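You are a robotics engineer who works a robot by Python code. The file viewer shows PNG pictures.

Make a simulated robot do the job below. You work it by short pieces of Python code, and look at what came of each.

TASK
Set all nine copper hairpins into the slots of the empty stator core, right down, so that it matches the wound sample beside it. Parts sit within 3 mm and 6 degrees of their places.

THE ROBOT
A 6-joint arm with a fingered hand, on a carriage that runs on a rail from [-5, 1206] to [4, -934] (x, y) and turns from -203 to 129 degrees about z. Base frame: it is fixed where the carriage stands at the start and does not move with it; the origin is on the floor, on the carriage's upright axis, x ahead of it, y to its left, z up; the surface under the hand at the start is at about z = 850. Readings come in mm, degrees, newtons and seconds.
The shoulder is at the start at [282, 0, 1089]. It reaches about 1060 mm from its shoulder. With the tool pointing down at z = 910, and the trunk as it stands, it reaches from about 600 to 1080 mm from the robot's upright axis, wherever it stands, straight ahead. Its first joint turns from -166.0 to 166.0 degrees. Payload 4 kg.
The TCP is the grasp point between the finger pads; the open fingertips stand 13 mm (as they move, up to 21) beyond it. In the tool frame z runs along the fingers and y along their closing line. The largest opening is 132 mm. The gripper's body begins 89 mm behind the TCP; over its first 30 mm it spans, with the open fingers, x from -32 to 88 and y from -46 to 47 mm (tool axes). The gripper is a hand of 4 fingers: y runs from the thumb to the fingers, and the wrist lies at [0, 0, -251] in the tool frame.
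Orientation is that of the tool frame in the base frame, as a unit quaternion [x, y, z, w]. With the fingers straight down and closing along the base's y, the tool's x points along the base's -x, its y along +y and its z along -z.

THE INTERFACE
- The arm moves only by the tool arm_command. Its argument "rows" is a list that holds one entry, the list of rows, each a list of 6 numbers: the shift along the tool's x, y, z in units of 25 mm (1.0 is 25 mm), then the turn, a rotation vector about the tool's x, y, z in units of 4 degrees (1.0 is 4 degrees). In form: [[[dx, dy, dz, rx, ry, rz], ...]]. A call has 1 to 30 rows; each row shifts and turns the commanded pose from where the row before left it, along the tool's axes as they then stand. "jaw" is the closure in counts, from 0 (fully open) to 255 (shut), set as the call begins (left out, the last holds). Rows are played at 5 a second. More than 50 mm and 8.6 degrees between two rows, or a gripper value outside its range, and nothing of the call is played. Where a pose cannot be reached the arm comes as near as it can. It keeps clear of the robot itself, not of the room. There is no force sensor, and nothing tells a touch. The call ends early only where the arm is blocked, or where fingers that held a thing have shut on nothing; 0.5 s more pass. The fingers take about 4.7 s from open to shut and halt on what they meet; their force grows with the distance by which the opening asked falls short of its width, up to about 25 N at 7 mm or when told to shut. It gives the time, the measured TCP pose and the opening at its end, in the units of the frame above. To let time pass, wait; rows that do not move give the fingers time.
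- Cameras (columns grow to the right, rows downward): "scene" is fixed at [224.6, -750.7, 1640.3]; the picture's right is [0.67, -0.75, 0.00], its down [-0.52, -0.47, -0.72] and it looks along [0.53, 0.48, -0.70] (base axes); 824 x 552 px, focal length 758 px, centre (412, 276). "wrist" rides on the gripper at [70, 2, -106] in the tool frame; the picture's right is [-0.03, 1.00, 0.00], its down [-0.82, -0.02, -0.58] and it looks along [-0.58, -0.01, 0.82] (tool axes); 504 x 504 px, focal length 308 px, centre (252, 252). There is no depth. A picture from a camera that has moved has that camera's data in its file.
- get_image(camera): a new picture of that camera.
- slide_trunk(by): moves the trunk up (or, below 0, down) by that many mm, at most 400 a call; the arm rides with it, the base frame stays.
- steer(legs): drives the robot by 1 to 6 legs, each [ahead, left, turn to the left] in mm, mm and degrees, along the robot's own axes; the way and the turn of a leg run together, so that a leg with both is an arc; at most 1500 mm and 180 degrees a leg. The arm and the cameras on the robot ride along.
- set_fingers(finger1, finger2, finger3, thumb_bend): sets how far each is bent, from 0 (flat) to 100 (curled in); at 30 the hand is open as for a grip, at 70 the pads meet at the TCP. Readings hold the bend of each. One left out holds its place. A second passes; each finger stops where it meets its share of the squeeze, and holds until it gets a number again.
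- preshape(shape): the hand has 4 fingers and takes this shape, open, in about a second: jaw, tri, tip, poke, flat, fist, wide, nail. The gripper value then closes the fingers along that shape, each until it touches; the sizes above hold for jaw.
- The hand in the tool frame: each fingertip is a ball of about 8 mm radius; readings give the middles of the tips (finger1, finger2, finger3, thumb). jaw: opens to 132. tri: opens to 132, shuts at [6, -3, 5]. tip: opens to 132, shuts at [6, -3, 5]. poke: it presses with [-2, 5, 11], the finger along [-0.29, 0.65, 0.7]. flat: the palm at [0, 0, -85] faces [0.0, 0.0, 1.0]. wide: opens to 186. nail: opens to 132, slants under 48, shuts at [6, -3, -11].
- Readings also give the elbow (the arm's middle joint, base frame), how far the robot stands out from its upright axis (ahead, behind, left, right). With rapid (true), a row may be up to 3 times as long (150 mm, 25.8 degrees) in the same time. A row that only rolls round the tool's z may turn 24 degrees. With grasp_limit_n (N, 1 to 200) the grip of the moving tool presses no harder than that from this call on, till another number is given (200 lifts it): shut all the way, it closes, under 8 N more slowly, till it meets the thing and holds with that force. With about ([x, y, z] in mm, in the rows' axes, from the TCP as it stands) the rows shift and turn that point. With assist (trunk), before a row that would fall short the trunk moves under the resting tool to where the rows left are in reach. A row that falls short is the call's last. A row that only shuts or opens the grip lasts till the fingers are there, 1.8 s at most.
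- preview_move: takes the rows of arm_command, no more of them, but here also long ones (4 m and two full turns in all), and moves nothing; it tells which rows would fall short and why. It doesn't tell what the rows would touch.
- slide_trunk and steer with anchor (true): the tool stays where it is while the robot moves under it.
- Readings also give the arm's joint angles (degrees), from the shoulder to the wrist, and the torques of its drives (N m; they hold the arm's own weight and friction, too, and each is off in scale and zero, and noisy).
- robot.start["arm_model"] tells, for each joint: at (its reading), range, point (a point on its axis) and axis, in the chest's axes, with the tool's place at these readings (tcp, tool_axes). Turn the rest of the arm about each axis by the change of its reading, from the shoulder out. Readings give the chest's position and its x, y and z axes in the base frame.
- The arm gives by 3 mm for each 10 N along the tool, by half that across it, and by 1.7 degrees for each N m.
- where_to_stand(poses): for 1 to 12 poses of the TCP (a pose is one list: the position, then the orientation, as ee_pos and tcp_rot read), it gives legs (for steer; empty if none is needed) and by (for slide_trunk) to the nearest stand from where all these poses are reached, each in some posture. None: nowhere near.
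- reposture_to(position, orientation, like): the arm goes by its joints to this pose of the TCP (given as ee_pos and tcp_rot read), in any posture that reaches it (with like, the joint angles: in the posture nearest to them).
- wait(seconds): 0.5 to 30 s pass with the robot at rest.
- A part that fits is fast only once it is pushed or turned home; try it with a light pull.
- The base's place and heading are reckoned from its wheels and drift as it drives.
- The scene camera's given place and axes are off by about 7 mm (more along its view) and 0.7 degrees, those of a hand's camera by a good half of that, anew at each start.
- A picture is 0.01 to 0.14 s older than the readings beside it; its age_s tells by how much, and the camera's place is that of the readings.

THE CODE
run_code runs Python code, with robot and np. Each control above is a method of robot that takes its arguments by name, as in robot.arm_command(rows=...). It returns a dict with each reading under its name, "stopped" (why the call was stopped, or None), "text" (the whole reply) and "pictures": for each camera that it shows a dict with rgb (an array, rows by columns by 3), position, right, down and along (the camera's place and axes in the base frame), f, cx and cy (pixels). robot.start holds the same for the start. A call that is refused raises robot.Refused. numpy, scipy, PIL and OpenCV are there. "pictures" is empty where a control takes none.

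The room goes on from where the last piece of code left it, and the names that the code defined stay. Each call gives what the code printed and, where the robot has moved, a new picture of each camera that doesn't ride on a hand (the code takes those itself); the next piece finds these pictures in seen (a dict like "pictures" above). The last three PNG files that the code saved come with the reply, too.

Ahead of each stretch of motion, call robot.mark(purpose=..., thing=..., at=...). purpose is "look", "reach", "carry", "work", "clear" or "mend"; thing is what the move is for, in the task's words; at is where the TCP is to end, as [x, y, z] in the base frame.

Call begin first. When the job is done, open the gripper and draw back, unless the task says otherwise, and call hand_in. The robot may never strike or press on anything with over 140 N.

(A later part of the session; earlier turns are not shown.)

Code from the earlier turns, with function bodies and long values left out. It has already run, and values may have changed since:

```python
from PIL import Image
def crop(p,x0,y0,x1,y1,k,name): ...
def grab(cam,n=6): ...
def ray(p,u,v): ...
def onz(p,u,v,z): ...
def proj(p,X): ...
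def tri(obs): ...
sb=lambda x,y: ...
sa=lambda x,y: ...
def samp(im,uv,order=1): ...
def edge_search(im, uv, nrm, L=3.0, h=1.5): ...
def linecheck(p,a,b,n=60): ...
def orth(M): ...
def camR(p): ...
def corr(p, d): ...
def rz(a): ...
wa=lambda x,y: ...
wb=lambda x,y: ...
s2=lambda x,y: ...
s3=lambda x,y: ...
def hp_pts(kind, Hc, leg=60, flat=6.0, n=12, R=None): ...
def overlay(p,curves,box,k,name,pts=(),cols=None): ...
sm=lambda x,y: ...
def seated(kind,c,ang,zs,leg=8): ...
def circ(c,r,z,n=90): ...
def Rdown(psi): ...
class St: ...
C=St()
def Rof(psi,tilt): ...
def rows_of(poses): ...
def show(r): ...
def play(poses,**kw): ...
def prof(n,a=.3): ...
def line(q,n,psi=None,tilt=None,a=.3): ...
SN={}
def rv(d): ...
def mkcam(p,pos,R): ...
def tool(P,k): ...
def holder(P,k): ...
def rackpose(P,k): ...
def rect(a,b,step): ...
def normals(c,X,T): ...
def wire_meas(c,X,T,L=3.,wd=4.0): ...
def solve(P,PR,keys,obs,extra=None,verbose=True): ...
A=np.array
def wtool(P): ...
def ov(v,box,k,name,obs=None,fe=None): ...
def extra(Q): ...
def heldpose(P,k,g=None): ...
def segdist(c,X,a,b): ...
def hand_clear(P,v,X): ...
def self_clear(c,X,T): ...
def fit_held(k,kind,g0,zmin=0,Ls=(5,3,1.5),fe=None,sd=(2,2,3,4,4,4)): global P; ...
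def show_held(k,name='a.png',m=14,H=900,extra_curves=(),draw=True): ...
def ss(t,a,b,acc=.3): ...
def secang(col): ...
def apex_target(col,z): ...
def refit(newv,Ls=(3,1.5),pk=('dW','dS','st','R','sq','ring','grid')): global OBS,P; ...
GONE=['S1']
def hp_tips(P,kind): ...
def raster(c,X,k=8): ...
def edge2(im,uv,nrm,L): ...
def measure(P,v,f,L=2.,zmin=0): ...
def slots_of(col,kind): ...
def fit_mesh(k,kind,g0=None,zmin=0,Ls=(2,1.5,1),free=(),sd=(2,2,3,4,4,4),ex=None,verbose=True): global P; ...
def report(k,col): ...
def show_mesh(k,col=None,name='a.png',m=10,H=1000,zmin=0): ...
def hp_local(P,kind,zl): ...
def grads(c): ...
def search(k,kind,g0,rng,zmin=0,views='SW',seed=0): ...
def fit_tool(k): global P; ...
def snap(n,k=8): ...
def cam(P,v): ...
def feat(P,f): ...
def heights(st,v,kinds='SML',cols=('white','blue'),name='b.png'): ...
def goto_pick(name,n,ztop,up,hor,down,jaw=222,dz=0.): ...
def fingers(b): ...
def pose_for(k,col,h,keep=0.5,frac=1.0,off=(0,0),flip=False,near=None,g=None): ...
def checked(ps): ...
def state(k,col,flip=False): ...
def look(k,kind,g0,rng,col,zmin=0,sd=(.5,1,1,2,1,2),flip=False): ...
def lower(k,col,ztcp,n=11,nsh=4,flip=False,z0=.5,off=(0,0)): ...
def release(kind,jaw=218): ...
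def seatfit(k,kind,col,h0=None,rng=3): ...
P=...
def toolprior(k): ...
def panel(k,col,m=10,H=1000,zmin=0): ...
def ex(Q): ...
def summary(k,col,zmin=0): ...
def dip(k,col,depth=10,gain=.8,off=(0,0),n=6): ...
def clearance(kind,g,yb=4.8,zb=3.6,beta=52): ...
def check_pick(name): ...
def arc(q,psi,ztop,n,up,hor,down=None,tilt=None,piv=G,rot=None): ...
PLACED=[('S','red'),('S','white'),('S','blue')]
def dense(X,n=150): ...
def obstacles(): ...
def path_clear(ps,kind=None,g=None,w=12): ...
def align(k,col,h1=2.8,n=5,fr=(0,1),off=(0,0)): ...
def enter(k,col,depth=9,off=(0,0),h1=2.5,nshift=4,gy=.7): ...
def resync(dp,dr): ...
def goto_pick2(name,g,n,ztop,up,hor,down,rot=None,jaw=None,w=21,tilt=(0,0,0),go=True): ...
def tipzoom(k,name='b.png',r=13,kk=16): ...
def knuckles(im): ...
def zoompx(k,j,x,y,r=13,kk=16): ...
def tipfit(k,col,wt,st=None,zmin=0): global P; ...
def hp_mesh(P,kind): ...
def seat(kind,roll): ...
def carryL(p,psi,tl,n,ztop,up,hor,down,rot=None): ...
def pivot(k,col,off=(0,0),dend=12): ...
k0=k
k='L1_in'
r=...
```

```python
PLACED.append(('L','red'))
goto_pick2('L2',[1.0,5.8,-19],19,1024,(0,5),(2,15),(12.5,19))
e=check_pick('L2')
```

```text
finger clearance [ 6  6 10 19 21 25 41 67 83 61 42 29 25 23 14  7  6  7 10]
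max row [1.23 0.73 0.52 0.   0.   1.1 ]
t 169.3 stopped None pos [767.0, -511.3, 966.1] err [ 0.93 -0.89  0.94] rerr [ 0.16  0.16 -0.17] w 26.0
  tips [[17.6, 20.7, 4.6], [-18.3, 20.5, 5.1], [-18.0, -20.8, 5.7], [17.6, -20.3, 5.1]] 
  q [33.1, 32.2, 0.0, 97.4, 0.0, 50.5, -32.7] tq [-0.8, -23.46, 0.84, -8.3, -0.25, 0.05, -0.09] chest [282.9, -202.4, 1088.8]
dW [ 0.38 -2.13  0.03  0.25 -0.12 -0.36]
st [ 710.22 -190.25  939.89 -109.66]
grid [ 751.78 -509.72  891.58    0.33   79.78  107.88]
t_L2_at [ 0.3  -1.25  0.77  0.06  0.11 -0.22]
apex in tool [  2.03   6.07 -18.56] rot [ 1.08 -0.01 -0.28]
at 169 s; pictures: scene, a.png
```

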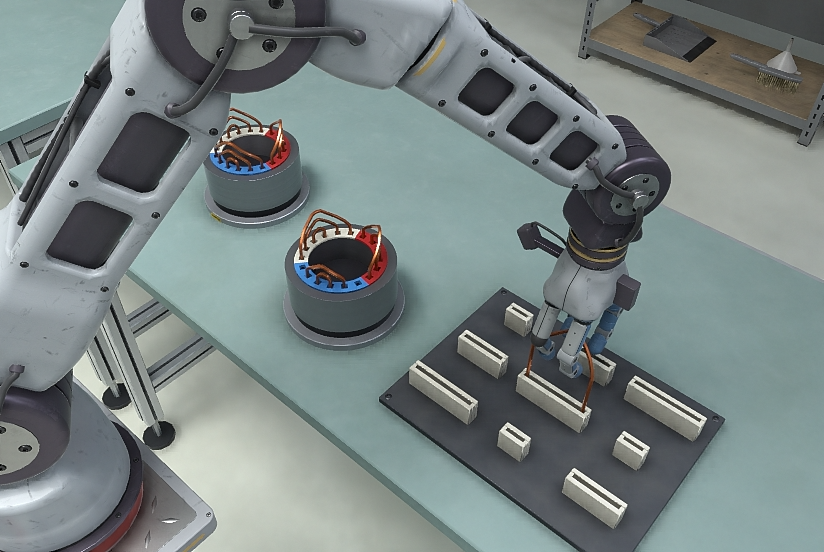

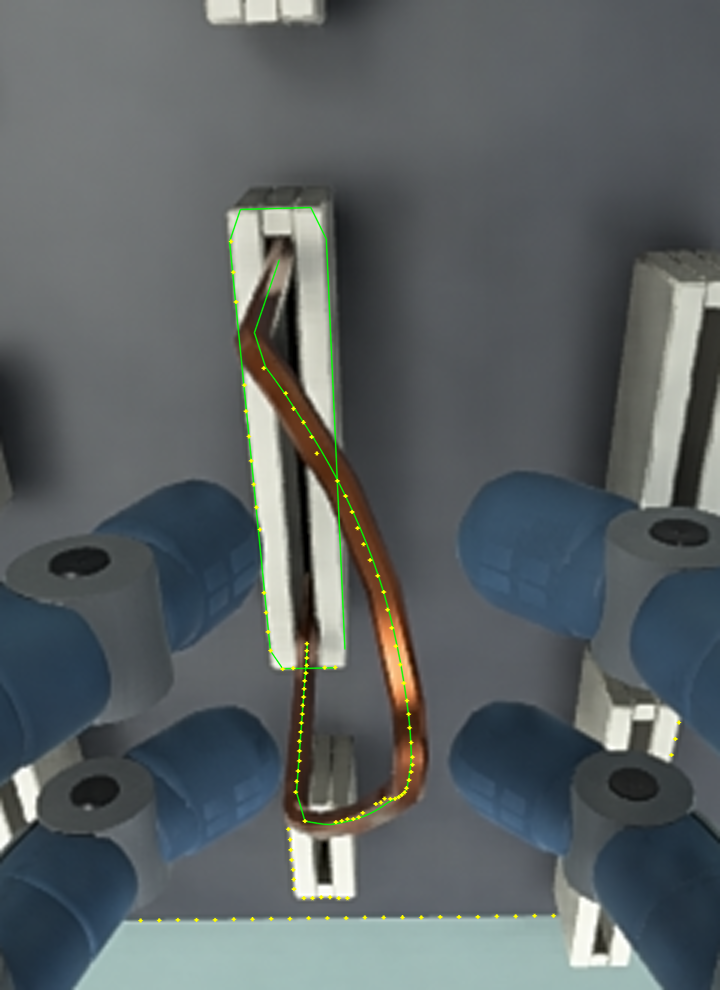

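```python
r=play(line(C.p+C.R@[.8,0,0],1),jaw=218)
r=fingers(71);GONE.append('L2')
k='L2_grip';a=look(k,'L',e-[1.5,0,0,0,0,0],(2,2,3,2,1.5,2),None,zmin=893);print(knuckles(a['W']['f32']))
ge=A([0.4,2.2,-17.7,-15.2,-.4,-.2]);p,psi,tl=pose_for(k,'blue',7,keep=0,frac=0,g=ge,near=-70);print(p,psi,tl)
ps=carryL(p,psi,tl,36,1118,(0,13),(6,28),(27,36),rot=(5,28));path_clear(ps,'L',ge,w=7);checked(ps[:30]);print(robot.preview_move(rows=[rows_of(ps[3::4])])['text'])
```

```text
t 170.2 stopped None pos [766.6, -510.1, 965.1] err [ 0.53 -0.49 -0.06] rerr [ 0.16  0.16 -0.17] w 18.5
  tips [[17.8, 15.7, 4.7], [-17.7, 16.0, 5.5], [-18.3, -16.2, 4.3], [18.0, -17.3, 5.1]] 
  q [32.9, 32.0, 0.0, 97.7, 0.0, 50.3, -32.6] tq [-1.06, -23.05, 0.86, -8.6, -0.24, 0.12, -0.14] chest [282.8, -202.4, 1088.8]
t 171.2 stopped None pos [766.6, -510.1, 965.1] err [ 0.53 -0.49 -0.06] rerr [ 0.16  0.16 -0.17] w 0.0
  tips [[18.2, 7.2, 5.2], [-17.8, 7.0, 4.7], [-17.4, -7.0, 4.7], [17.9, -6.5, 4.5]] 
  q [32.9, 32.0, 0.0, 97.7, 0.0, 50.3, -32.6] tq [-0.71, -23.39, 0.9, -8.59, -0.31, 0.08, -0.1] chest [282.8, -202.4, 1088.8]
  bend [70.0, 70.0, 70.0, 70.0]
tool [-0.15 -0.3   0.67  0.07  0.06 -0.22]
search [ -0.31   6.45 -17.51   1.12  -0.43  -0.25] score 0.55
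g [ -0.29   6.43 -17.69   1.05  -0.16  -0.26]
[319.95 309.39 192.19 191.48]
[ 694.48 -196.63 1052.43] -69.80879893859465 [ 0.  0. -0.]
finger clearance [241 242 242 243 245 247 250 252 252 249 242 232 218 202 188 175 162 151 141 133 126 122 120 120 120 121 122 121 116 107  98  88  79  71  66  65]
hairpin clearance [208 208 208 209 209 209 210 210 209 207 202 194 182 168 155 142 129 112  94  81  65  48  39  37  39  44  50  51  46  39  31  24  18  14   9   7]
max row [0.49 0.83 0.67 0.   0.   2.05]
every row is in reach
fingertips at the last pose, as now bent (base frame): [[694.0, -217.0, 1048.0], [683.0, -183.0, 1048.0], [696.0, -178.0, 1048.0], [708.0, -212.0, 1048.0]]
at 171 s; pictures: scene, a.png
```

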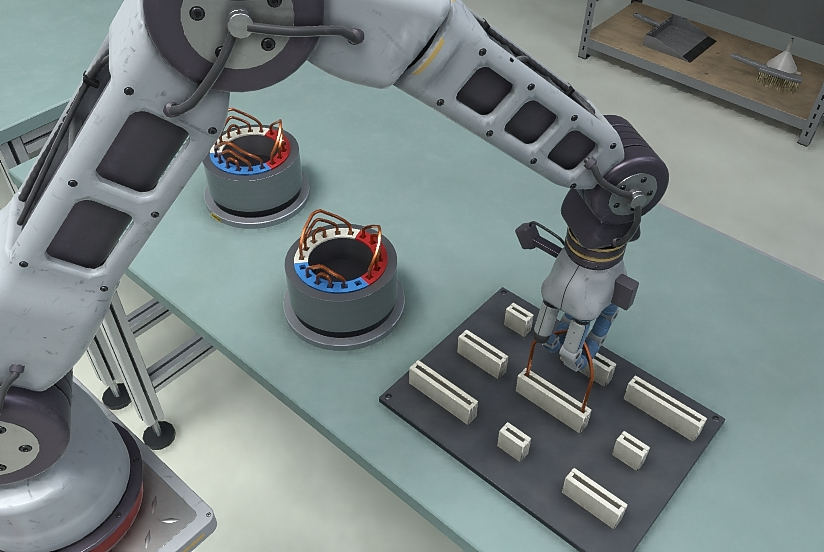

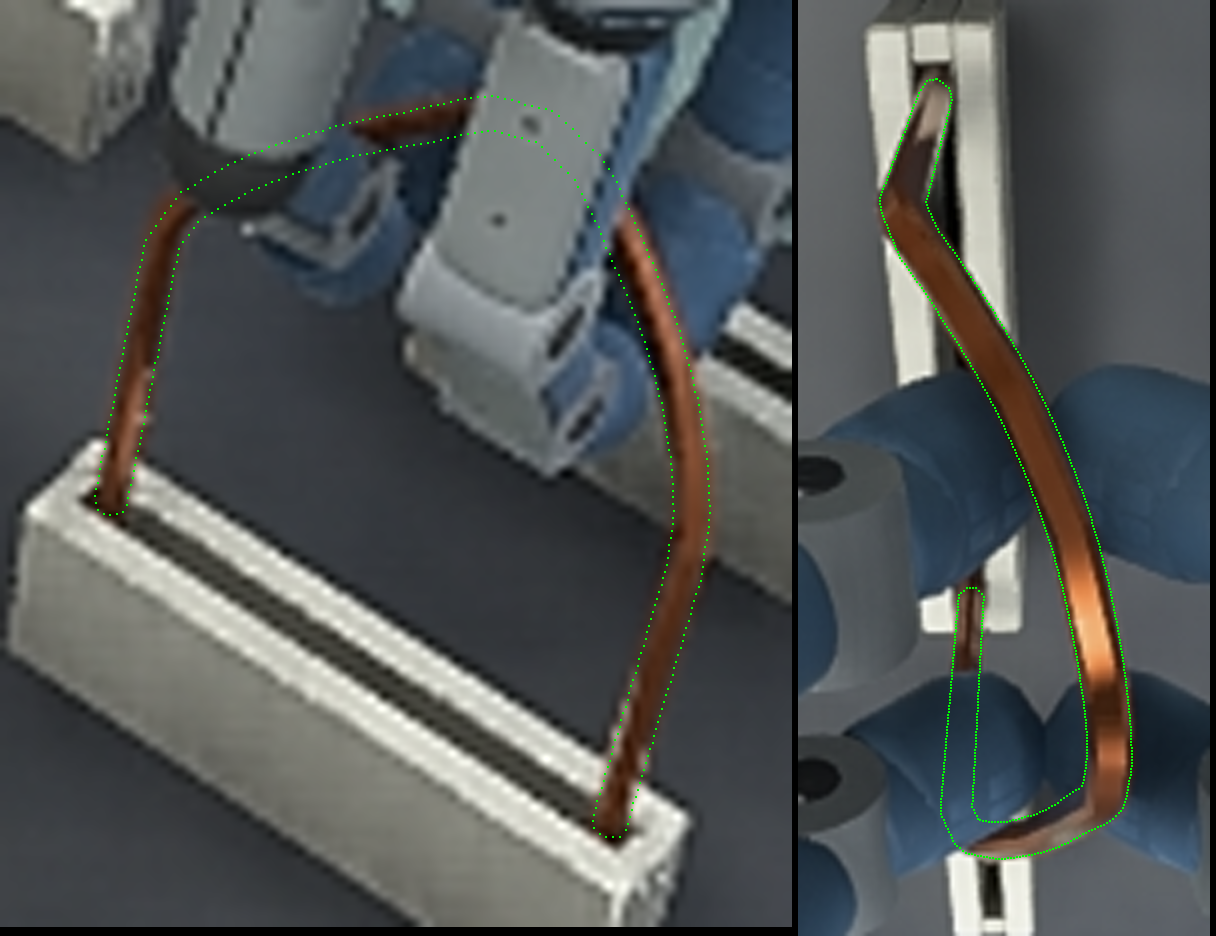

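```python
ps=carryL(p,psi,tl,30,1103,(0,12),(5.5,25),(23,30),rot=(4.3,26.8));path_clear(ps,'L',ge,w=7)
robot.mark(purpose='carry',thing='large copper hairpin',at=[667.,-206.,980.])
r=play(checked(ps))
k='L2_hov';a=look(k,'L',ge,(2,2,2,4,4,3),'blue');tipzoom(k);print(knuckles(a['W']['f32']));report(k,'blue')
```

```text
finger clearance [241 242 242 243 245 247 249 247 242 234 220 203 186 169 154 140 127 117 110 106 105 105 106 106 100  91  82  73  67  65]
hairpin clearance [208 208 208 209 209 209 209 207 203 196 184 169 153 137 122 106  88  70  56  36  24  22  25  32  31  25  19  15   9   7]
max row [0.57 0.93 0.66 0.   0.   2.09]
t 177.5 stopped None pos [695.8, -197.4, 1051.7] err [ 1.32 -0.77 -0.73] rerr [-0.09  0.07 -0.08] w 0.0
  tips [[17.8, 7.0, 5.8], [-17.8, 7.0, 4.7], [-18.3, -7.2, 4.2], [17.9, -6.5, 4.5]] 
  q [-0.5, 7.2, 0.0, 120.9, -0.1, 51.9, 161.0] tq [-1.14, -13.98, 1.12, -9.06, -0.36, 0.1, -0.05] chest [283.0, -202.4, 1088.7]
tool [ 0.43  0.57 -0.03 -0.1   0.07 -0.09]
search [  0.39   2.48 -18.1  -14.48  -0.48  -0.27] score 0.56
g [  0.12   2.38 -18.05 -14.75  -0.11  -0.21]
tip mid - slots (rad,tan,z) [-1.23  0.14  7.29] yaw to add 0.05 leg axis up (rad,tan) deg [-14.71   0.16]
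[318.76 308.93 192.42 191.24]
tips - slots (radial, tangential, z): [-1.19  0.13  7.19] [-1.26  0.15  7.4 ] 
apex [-33.34   0.47 130.61] rot (about radial, tangential, z) [ -0.16 -14.87  -0.03]
at 178 s; pictures: scene, a.png, b.png
```

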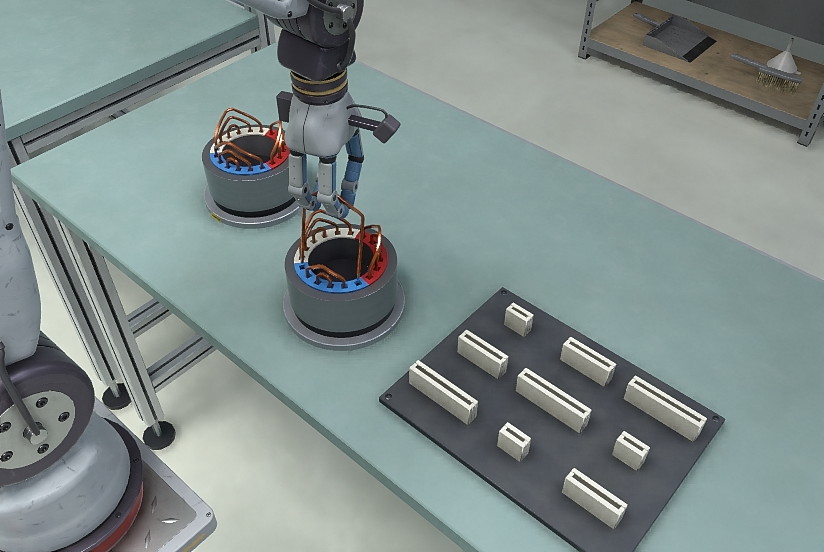

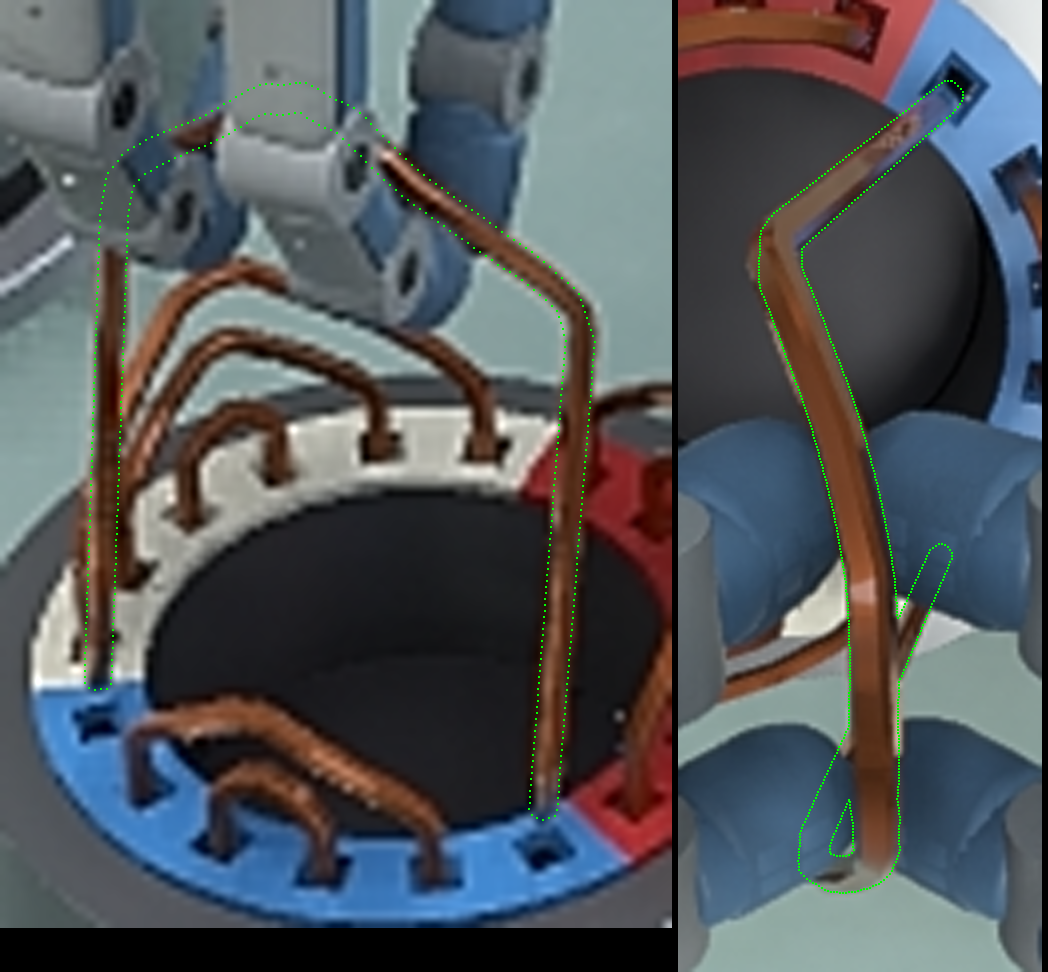

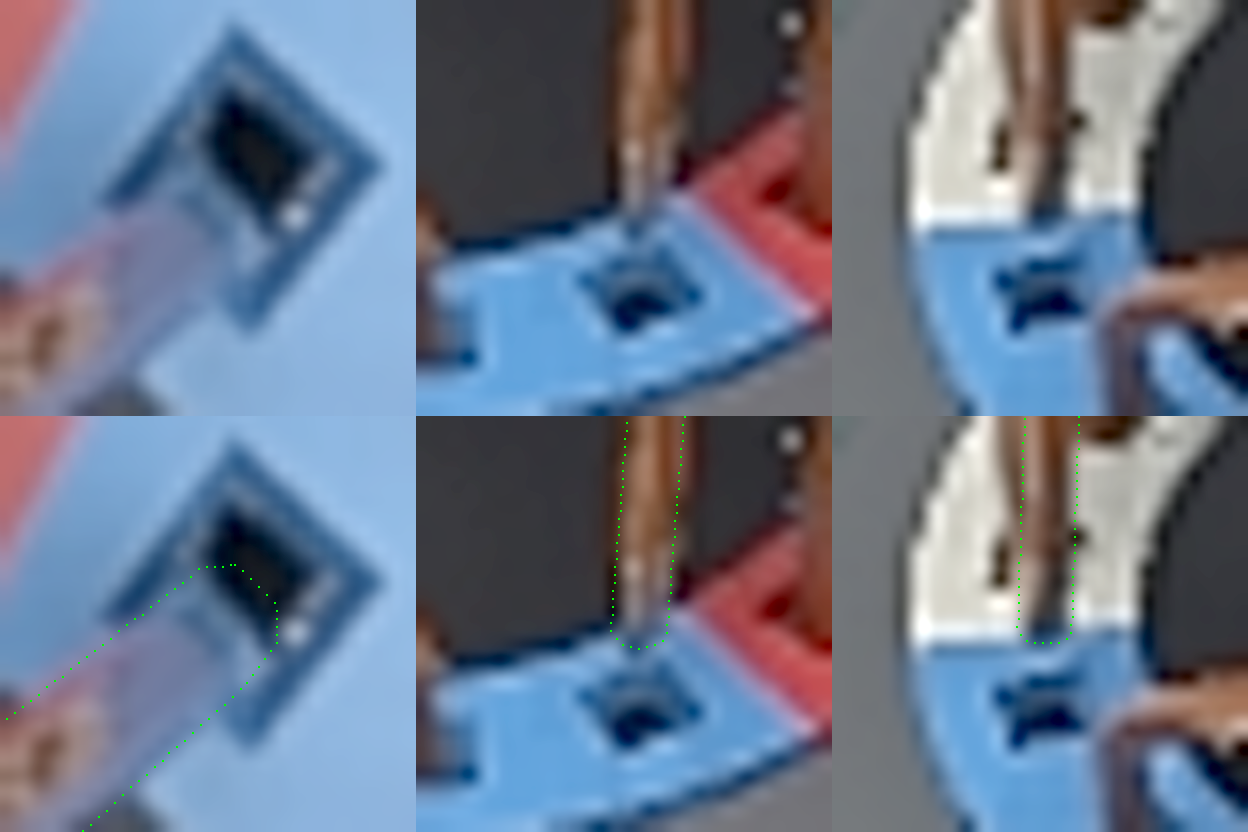

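```python
def nudgefit(k,col,du):
    global P
    kind=SN[k]['kind']
    def px(Q):
        p,R=heldpose(Q,k);return proj(cam(Q,('W',k)),p+R@hp_tips(Q,kind)[0])
    wt=px(P)+du;ex=lambda Q:(px(Q)-wt)/.12
    fit_mesh(k,kind,P['g_'+k],Ls=(2,1.5,1,1),ex=ex,sd=(2,1,2,2,2,2),verbose=False);print(ex(P));summary(k,col)
nudgefit(k,'blue',A([-1.45,1.45]))
r=enter(k,'blue',depth=None,h1=2,nshift=5,off=(-.5,0))
k0=k;k='L2_al';a=look(k,'L',P['g_'+k0],(.5,.5,.5,1.5,.6,.6),'blue',sd=(.3,.3,.3,1,.3,.5));tipzoom(k);report(k,'blue')
```

```text
[-0.2  -0.91]
g [  0.86   2.49 -18.09 -14.37  -0.83  -0.53]
tip mid - slots (rad,tan,z) [-1.93 -0.69  7.12] yaw to add -0.17 leg axis up (rad,tan) deg [-14.32   0.82]
t 178.9 stopped None pos [694.2, -198.1, 1047.9] err [ 0.82 -0.29  0.59] rerr [-0.09  0.07  0.04] w 0.0
  tips [[17.8, 7.0, 5.8], [-17.8, 7.0, 4.7], [-18.3, -7.2, 4.2], [17.9, -6.5, 4.5]] 
  q [-0.2, 7.4, 0.0, 121.5, -0.1, 51.2, 160.6] tq [-0.71, -13.68, 0.87, -8.83, -0.29, -0.03, -0.1] chest [282.8, -202.4, 1088.8]
tool [ 0.17 -0.74  0.41 -0.13  0.1   0.02]
search [  0.75   2.35 -18.11 -14.9   -0.7   -0.41] score 0.55
g [  0.49   2.39 -17.96 -14.96  -0.52  -0.5 ]
tip mid - slots (rad,tan,z) [1.45 1.49 2.53] yaw to add -0.19 leg axis up (rad,tan) deg [-14.94   0.47]
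tips - slots (radial, tangential, z): [1.32 1.48 2.15] [1.58 1.5  2.91] 
apex [-31.17   2.61 125.79] rot (about radial, tangential, z) [ -0.51 -15.11   0.26]
at 179 s; pictures: scene, a.png, b.png
```

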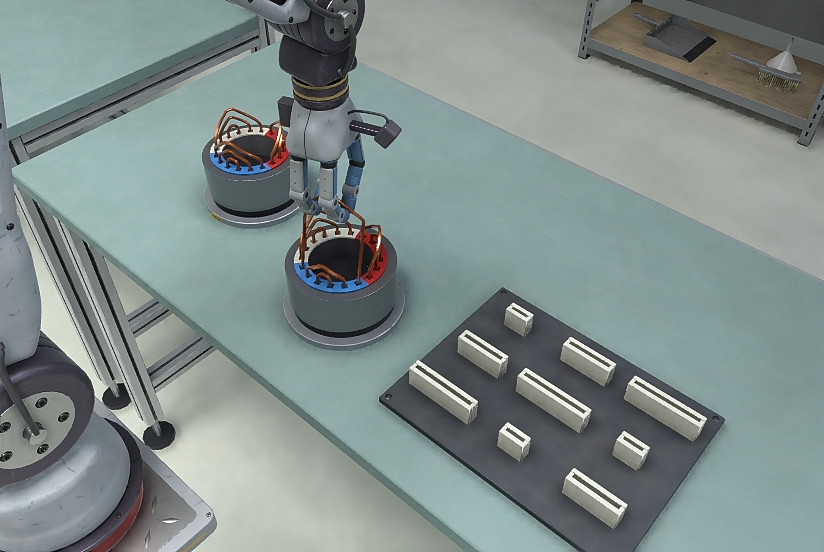

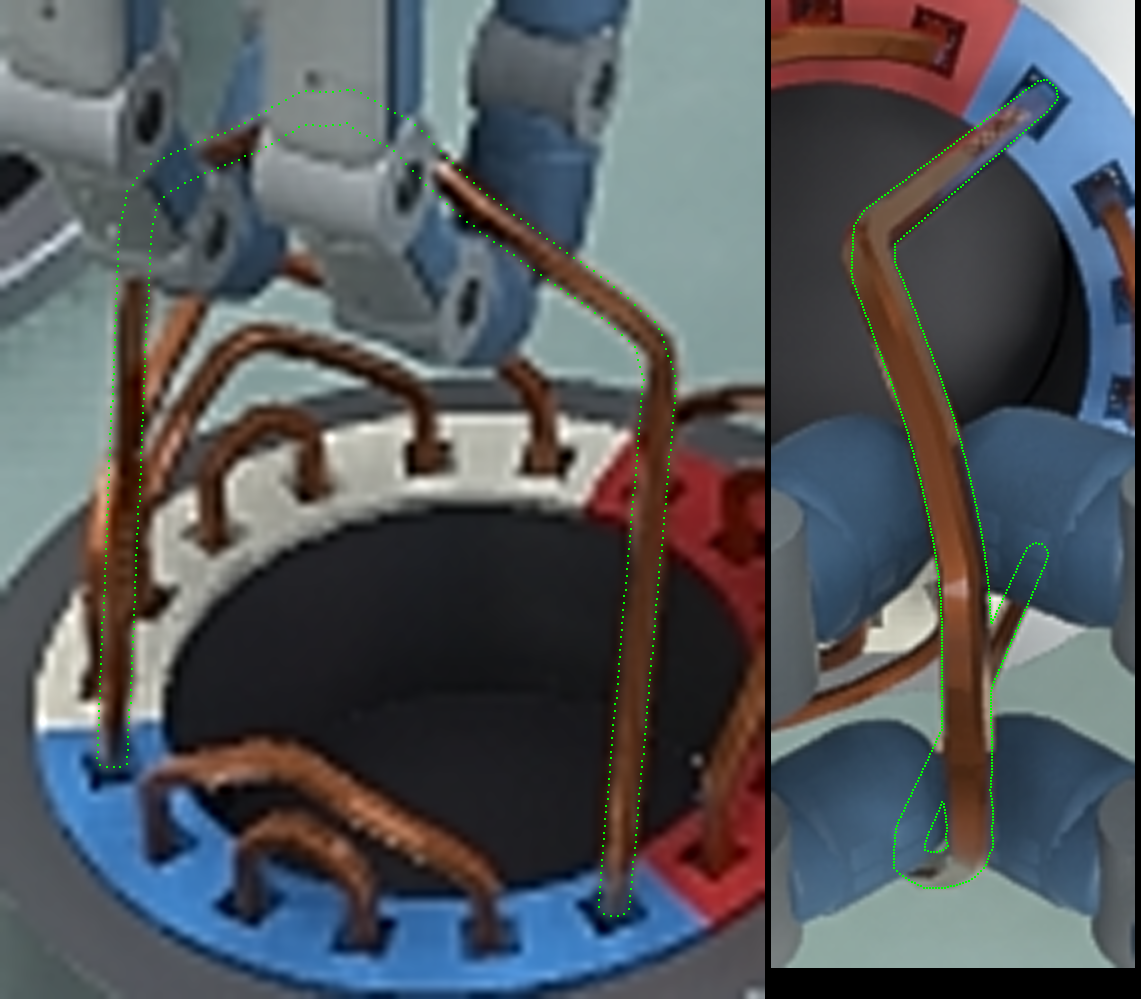

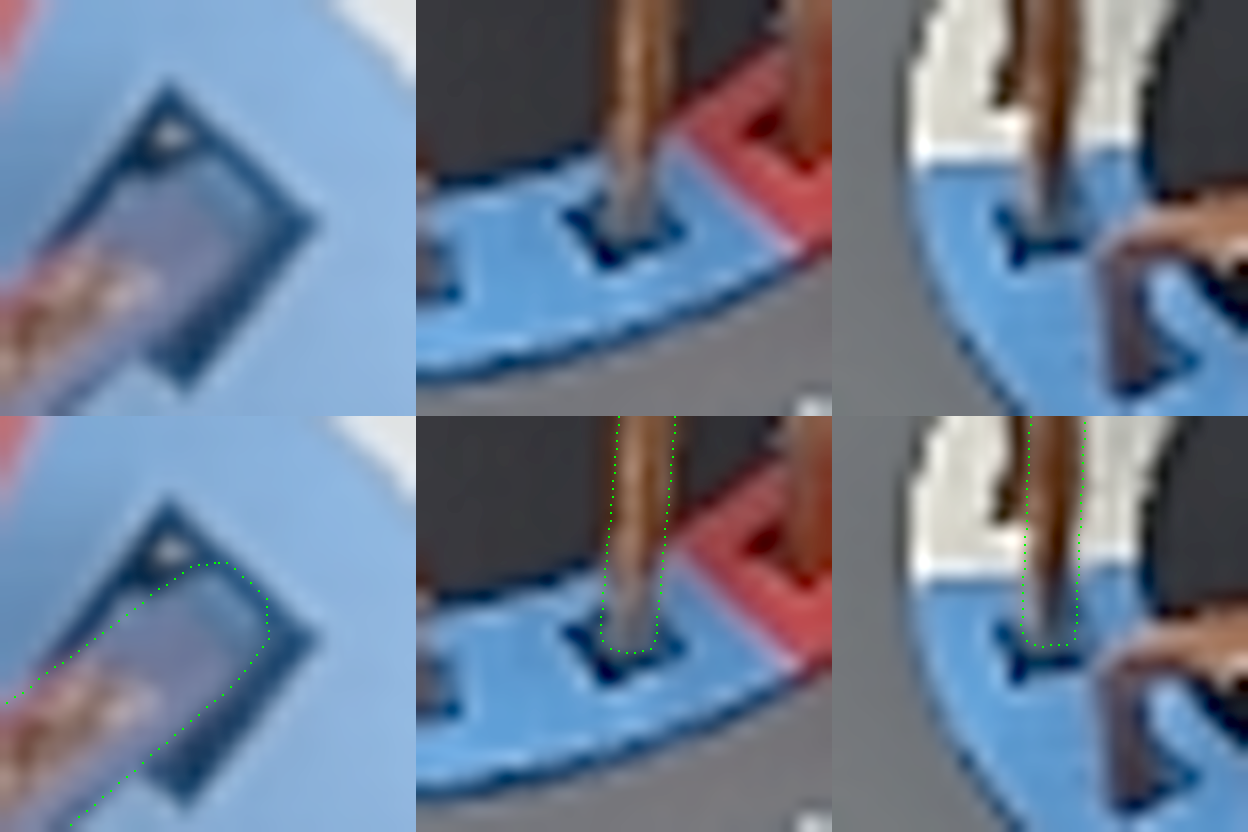

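```python
def pivot(k,col,off=(0,0),dend=12):
    tm,sl,dy,p,R=state(k,col);Rs=rz(secang(col));e=(tm-sl)@Rs;g=P['g_'+k];tp=(tool(P,k)[0]-sl)@Rs
    first=A([-e[0]*.8+off[0],-e[1]*.8+off[1]]);last=A([18.575-(g[1]-g[3]*.265)-.3-tp[0],.2-tp[1]]);print(first,last);ps=[]
    for s,z in ((.5,.05),(1,.17),(1,.4),(1,.7),(1,1)): ps.append((C.p+Rs@np.r_[first*s,-(e[2]+5)*z],C.psi+dy*.6*s,C.tilt))
    for i in range(1,9):
        s=float(ss(i,0,8,.35));ps.append((C.p+Rs@np.r_[first+(last-first)*s,-(e[2]+5+1.5*s+(dend-6.5)*(i/8)**4)],C.psi+dy*.6,C.tilt))
    return play(ps)
r=pivot(k,'blue',off=(.3,.6))
k='L2_in';a=look(k,'L',[.3,6,-20,0,0,0],(2,3,7,4,2,2),'blue',zmin=941)
```

```text
[-0.86 -0.59] [26.86 -1.94]
t 182.0 stopped None pos [667.9, -206.0, 1031.3] err [ 0.38 -0.68 -1.48] rerr [-0.09  0.07  0.15] w 0.0
  tips [[17.8, 7.0, 5.8], [-17.8, 7.0, 4.7], [-18.3, -7.2, 4.2], [17.9, -6.5, 4.5]] 
  q [0.9, 5.5, 0.0, 126.7, -0.1, 47.8, 159.5] tq [-1.27, -12.06, 1.26, -8.99, -0.38, 0.07, -0.02] chest [282.9, -202.3, 1088.8]
tool [ 0.06 -0.69 -0.85 -0.12  0.1   0.13]
search [  1.39   6.42 -18.46  -0.31  -0.64  -0.41] score 0.58
g [  1.15   6.39 -18.3   -0.42  -0.23  -0.5 ]
tip mid - slots (rad,tan,z) [  1.     0.69 -12.46] yaw to add -0.25 leg axis up (rad,tan) deg [-0.55  0.2 ]
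at 182 s; pictures: scene, a.png
```

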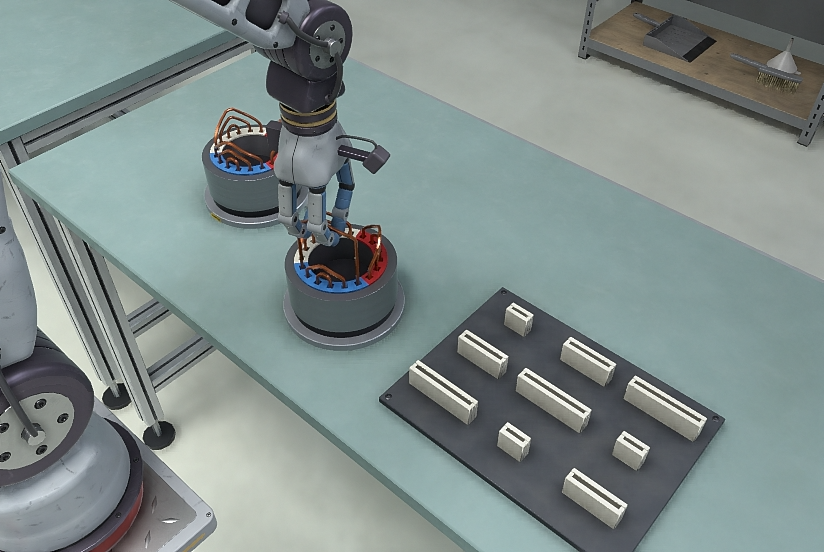

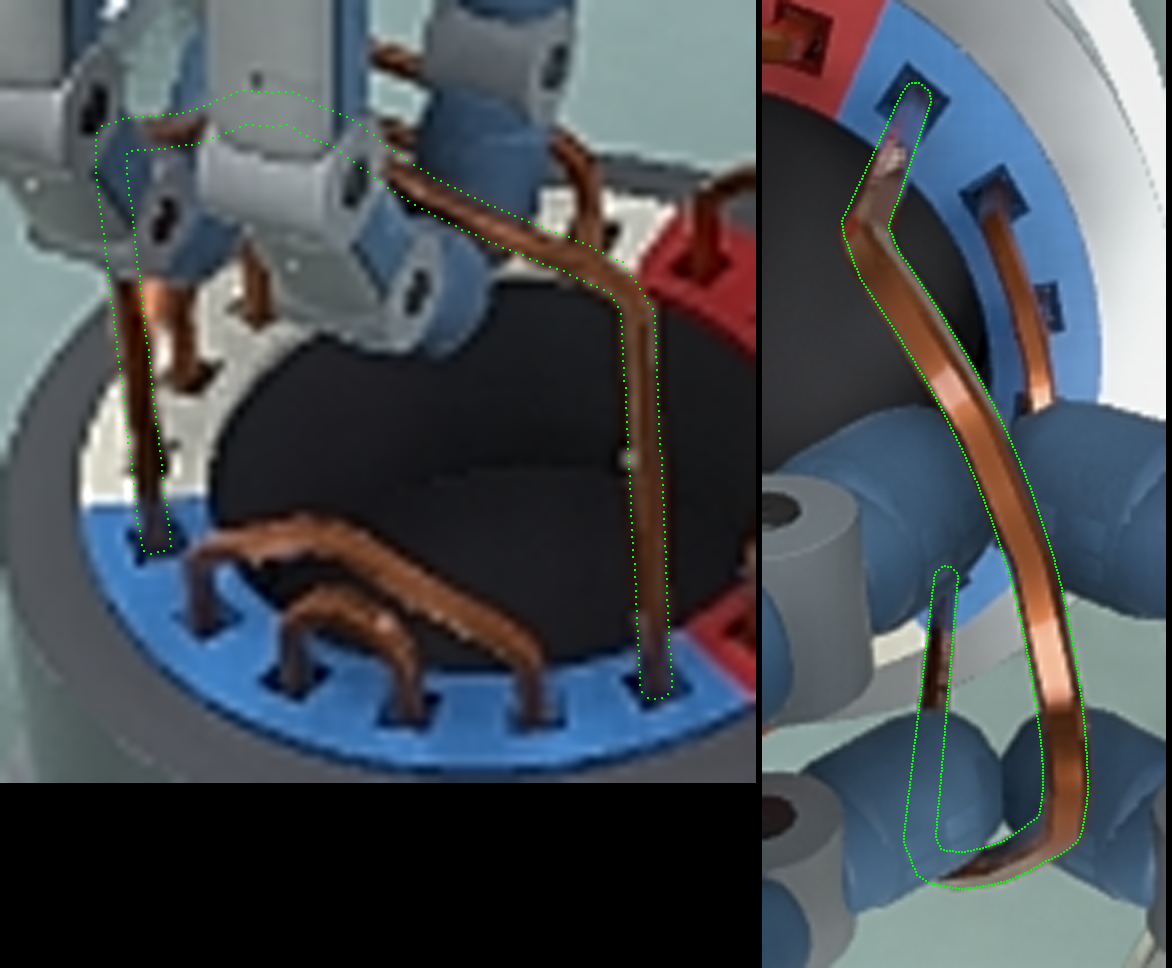

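```python
r=lower(k,'blue',981,n=10,nsh=3,z0=0,off=(0,.6))
if r['stopped'] is None:
    robot.mark(purpose='clear',thing='large copper hairpin',at=C.p.tolist());r=play([(C.p,C.psi,C.tilt)]*2,jaw=206);seatfit('L2_rel','L','blue',rng=6)
```

```text
shift [-0.2   0.41  0.  ]
t 184.3 stopped None pos [667.6, -205.6, 979.5] err [ 0.28 -0.69 -1.5 ] rerr [-0.09  0.07  0.15] w 0.0
  tips [[17.8, 7.0, 5.8], [-17.8, 7.0, 4.7], [-18.3, -7.2, 4.2], [17.9, -6.5, 4.5]] 
  q [0.9, 10.6, 0.0, 130.2, -0.2, 39.2, 159.6] tq [-0.81, -13.54, 0.94, -7.38, -0.23, -0.05, -0.12] chest [282.8, -202.4, 1088.8]
t 185.5 stopped None pos [667.7, -205.6, 979.7] err [ 0.38 -0.69 -1.3 ] rerr [-0.09  0.07  0.15] w 24.8
  tips [[18.6, 21.0, 5.0], [-17.3, 20.7, 5.2], [-17.6, -21.4, 5.0], [18.2, -19.9, 4.7]] 
  q [0.9, 10.5, 0.0, 130.2, -0.2, 39.3, 159.6] tq [-0.94, -13.22, 0.84, -7.38, -0.27, 0.06, -0.09] chest [282.8, -202.4, 1088.8]
search [ 0.4   7.04 -6.11 -0.04 -0.14 -0.18] score 0.59
apex over the core [ 0.63  0.37 46.89]
at 186 s; pictures: scene, a.png
```

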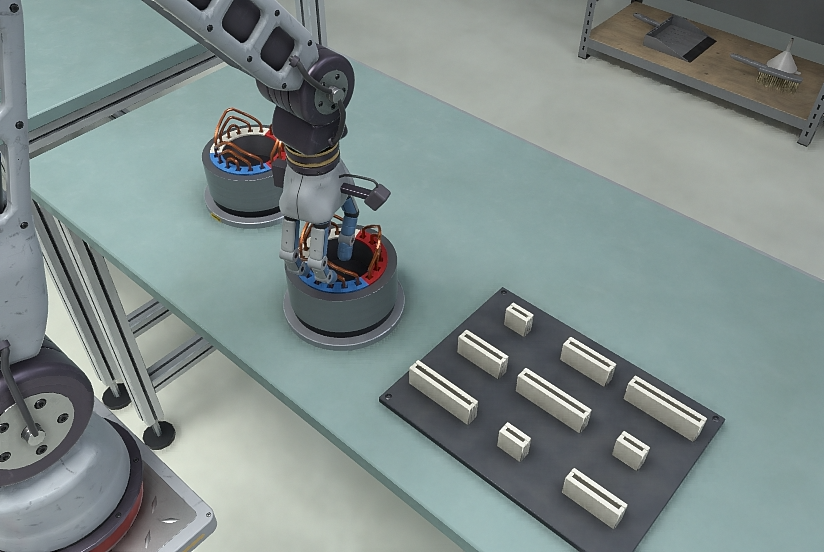

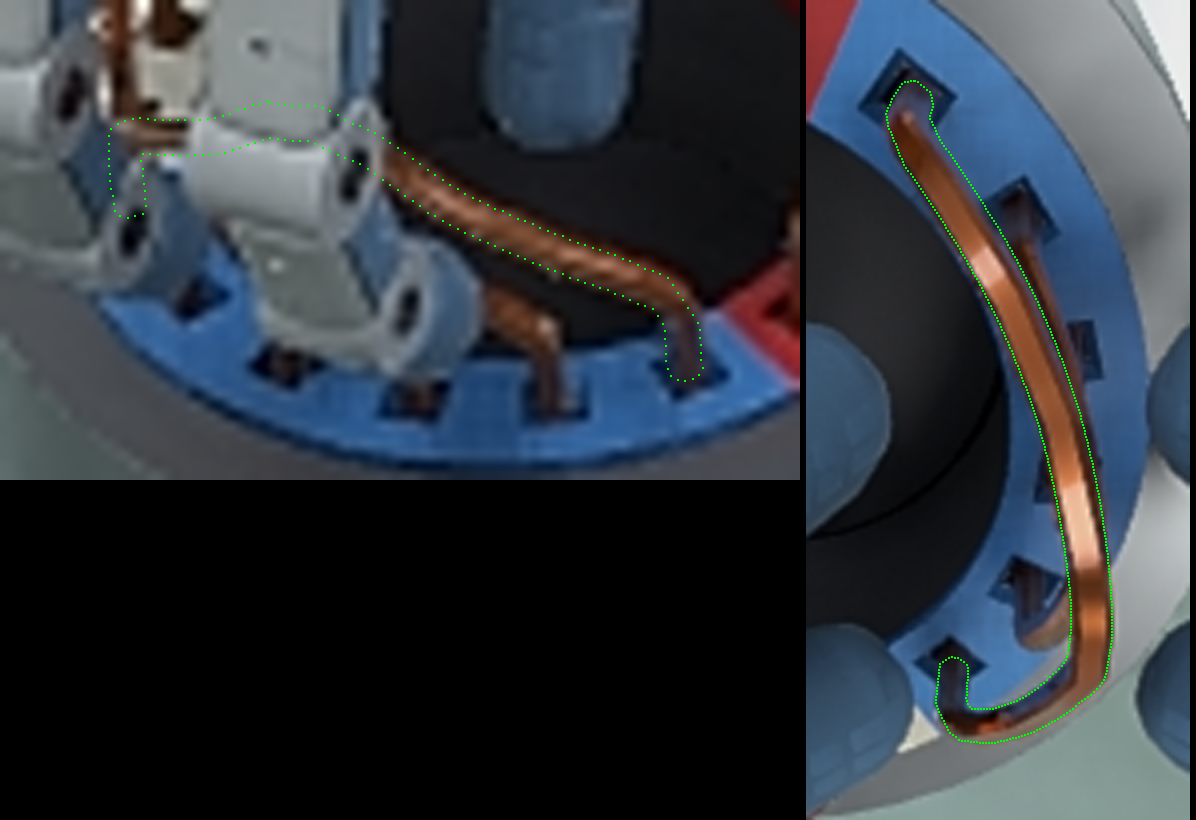

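```python
PLACED.append(('L','blue'))
tg=[725.,-295.,1135.];robot.mark(purpose='clear',thing='wound stator core',at=tg)
ps=arc(tg,C.psi,1135,18,(0,14),(4,18),piv=np.zeros(3));path_clear(ps,w=24)
r=play(checked(ps),jaw=0)
k='end';a=snap(k);print(fit_tool(k))
H={'S':16.7,'M':31.5,'L':46.7}
cur=[hp_local(P,kd,np.arange(1,11.5,2.))[0]@rz(secang(col)).T+apex_target(col,P['st'][2]+H[kd]) for kd,col in PLACED]
c=cam(P,('S',k));i1=overlay(c,[],(282,200,402,305),6,None);i2=overlay(c,cur,(282,200,402,305),6,None);i3=overlay(c,[],(193,95,313,200),6,None)
Image.fromarray(np.hstack([i1,i3])).save('a.png')
w=cam(P,('W',k));u=proj(w,np.vstack(cur));lo=(u.min(0)-15).astype(int);hi=(u.max(0)+15).astype(int);j1=overlay(w,cur,(*lo,*hi),6,None)
h=max(j1.shape[0],i2.shape[0]);Image.fromarray(np.hstack([np.pad(i,((0,h-i.shape[0]),(0,6),(0,0))) for i in (i2,j1)])).save('b.png');crop(a['W'],0,0,504,504,2,'c.png')
Q=dict(P)
for kd,col in PLACED:
    key='z'+kd+col;Q[key]=A([H[kd]]);f=('seat',kd,col)
    for L in (3,2):
        ob=[]
        for t in 'SW':
            uv,n,ok,_=wire_meas(cam(Q,(t,k)),*feat(Q,f),L);ob.append(((t,k),f,np.where(ok)[0],uv[ok],n[ok],.6))
        Q=solve(Q,{key:(Q[key].copy(),10)},[key],ob,None,verbose=False)
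    print(kd,col,Q[key],'sample',H[kd],[len(o[2]) for o in ob])
```

```text
finger clearance [  8   8   9  12  22  34  47  61  76  92 109 123 130 135 137 138 139 140]
max row [0.43 0.1  0.63 0.   0.   0.  ]
t 189.5 stopped None pos [725.1, -297.3, 1135.1] err [ 0.1 -2.3  0.1] rerr [-0.09  0.07  0.15] w 131.6
  tips [[18.4, 73.9, 5.5], [-18.2, 74.3, 4.9], [-17.8, -74.0, 4.9], [17.4, -74.5, 4.8]] 
  q [12.4, 7.2, 0.0, 107.0, -0.1, 65.8, 148.1] tq [-1.22, -13.93, 0.82, -9.98, -0.35, 0.04, -0.06] chest [282.9, -202.4, 1088.8]
[-0.73 -1.18  0.42 -0.08  0.01  0.12]
S red [16.7] sample 16.7 [0, 0]
S white [16.45] sample 16.7 [15, 19]
S blue [26.89] sample 16.7 [3, 7]
M white [32.27] sample 31.5 [21, 32]
M red [31.5] sample 31.5 [0, 0]
M blue [30.87] sample 31.5 [8, 17]
L white [47.23] sample 46.7 [38, 47]
L red [46.57] sample 46.7 [19, 0]
L blue [47.24] sample 46.7 [11, 40]
at 190 s; pictures: scene, a.png, b.png, c.png
```

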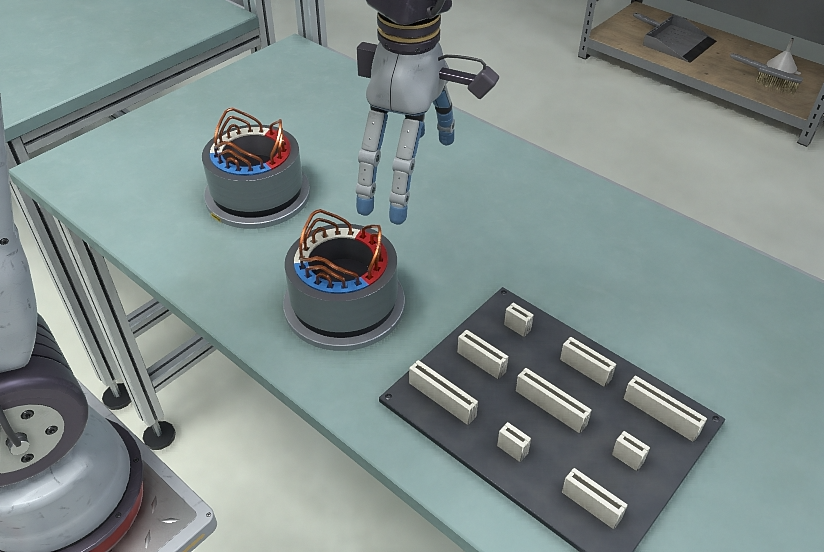

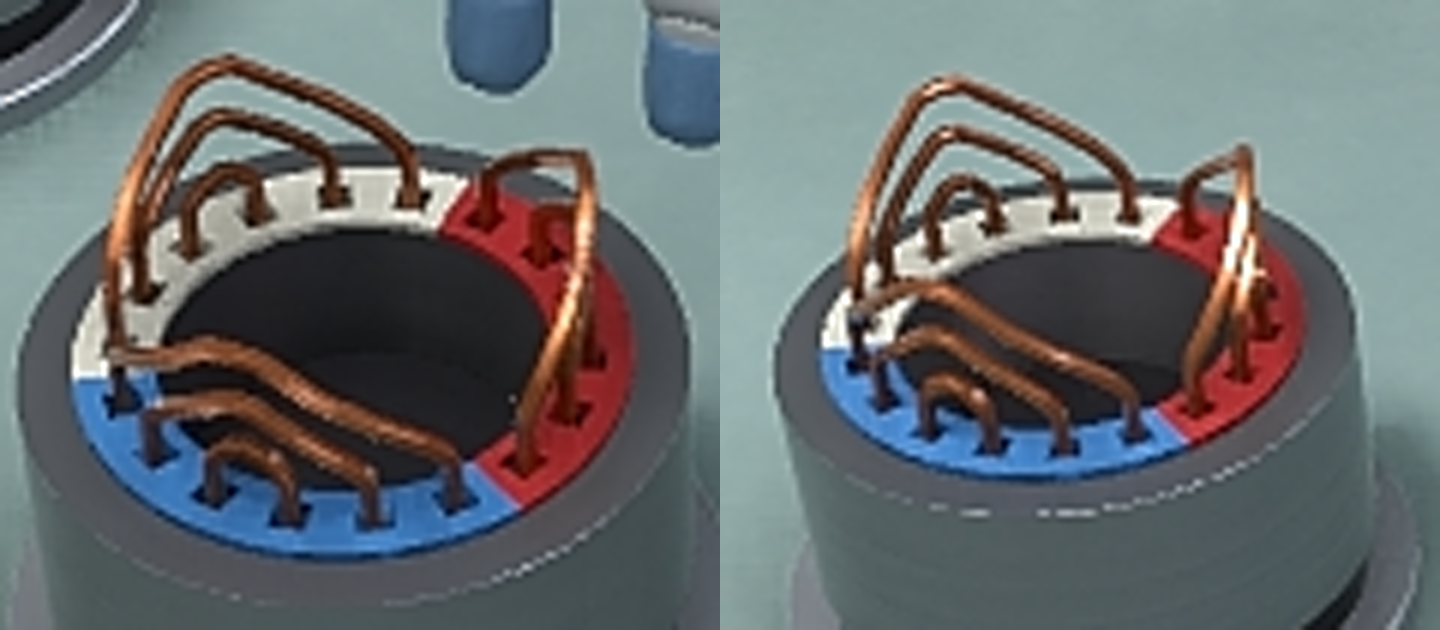

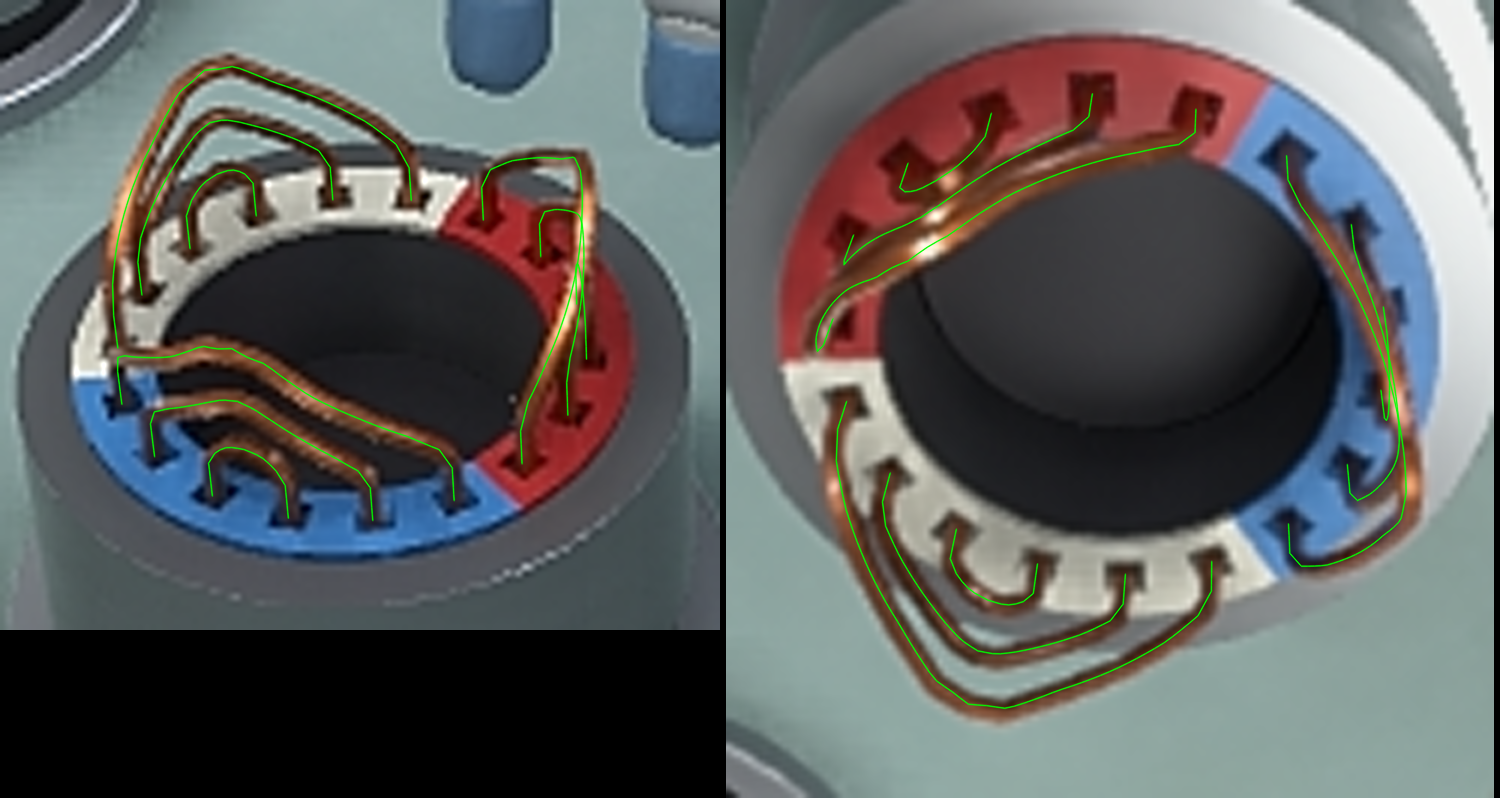

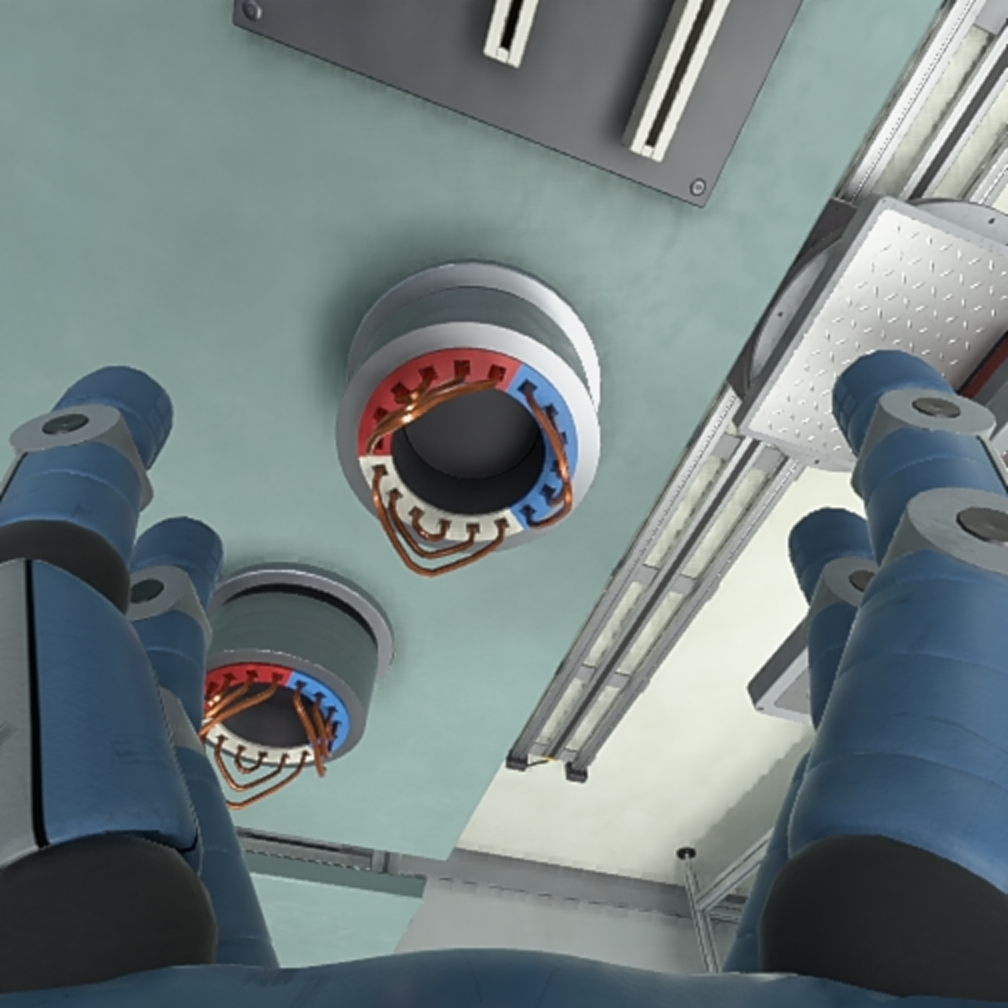

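Request:
hand_in()

```text
Handed in.
```

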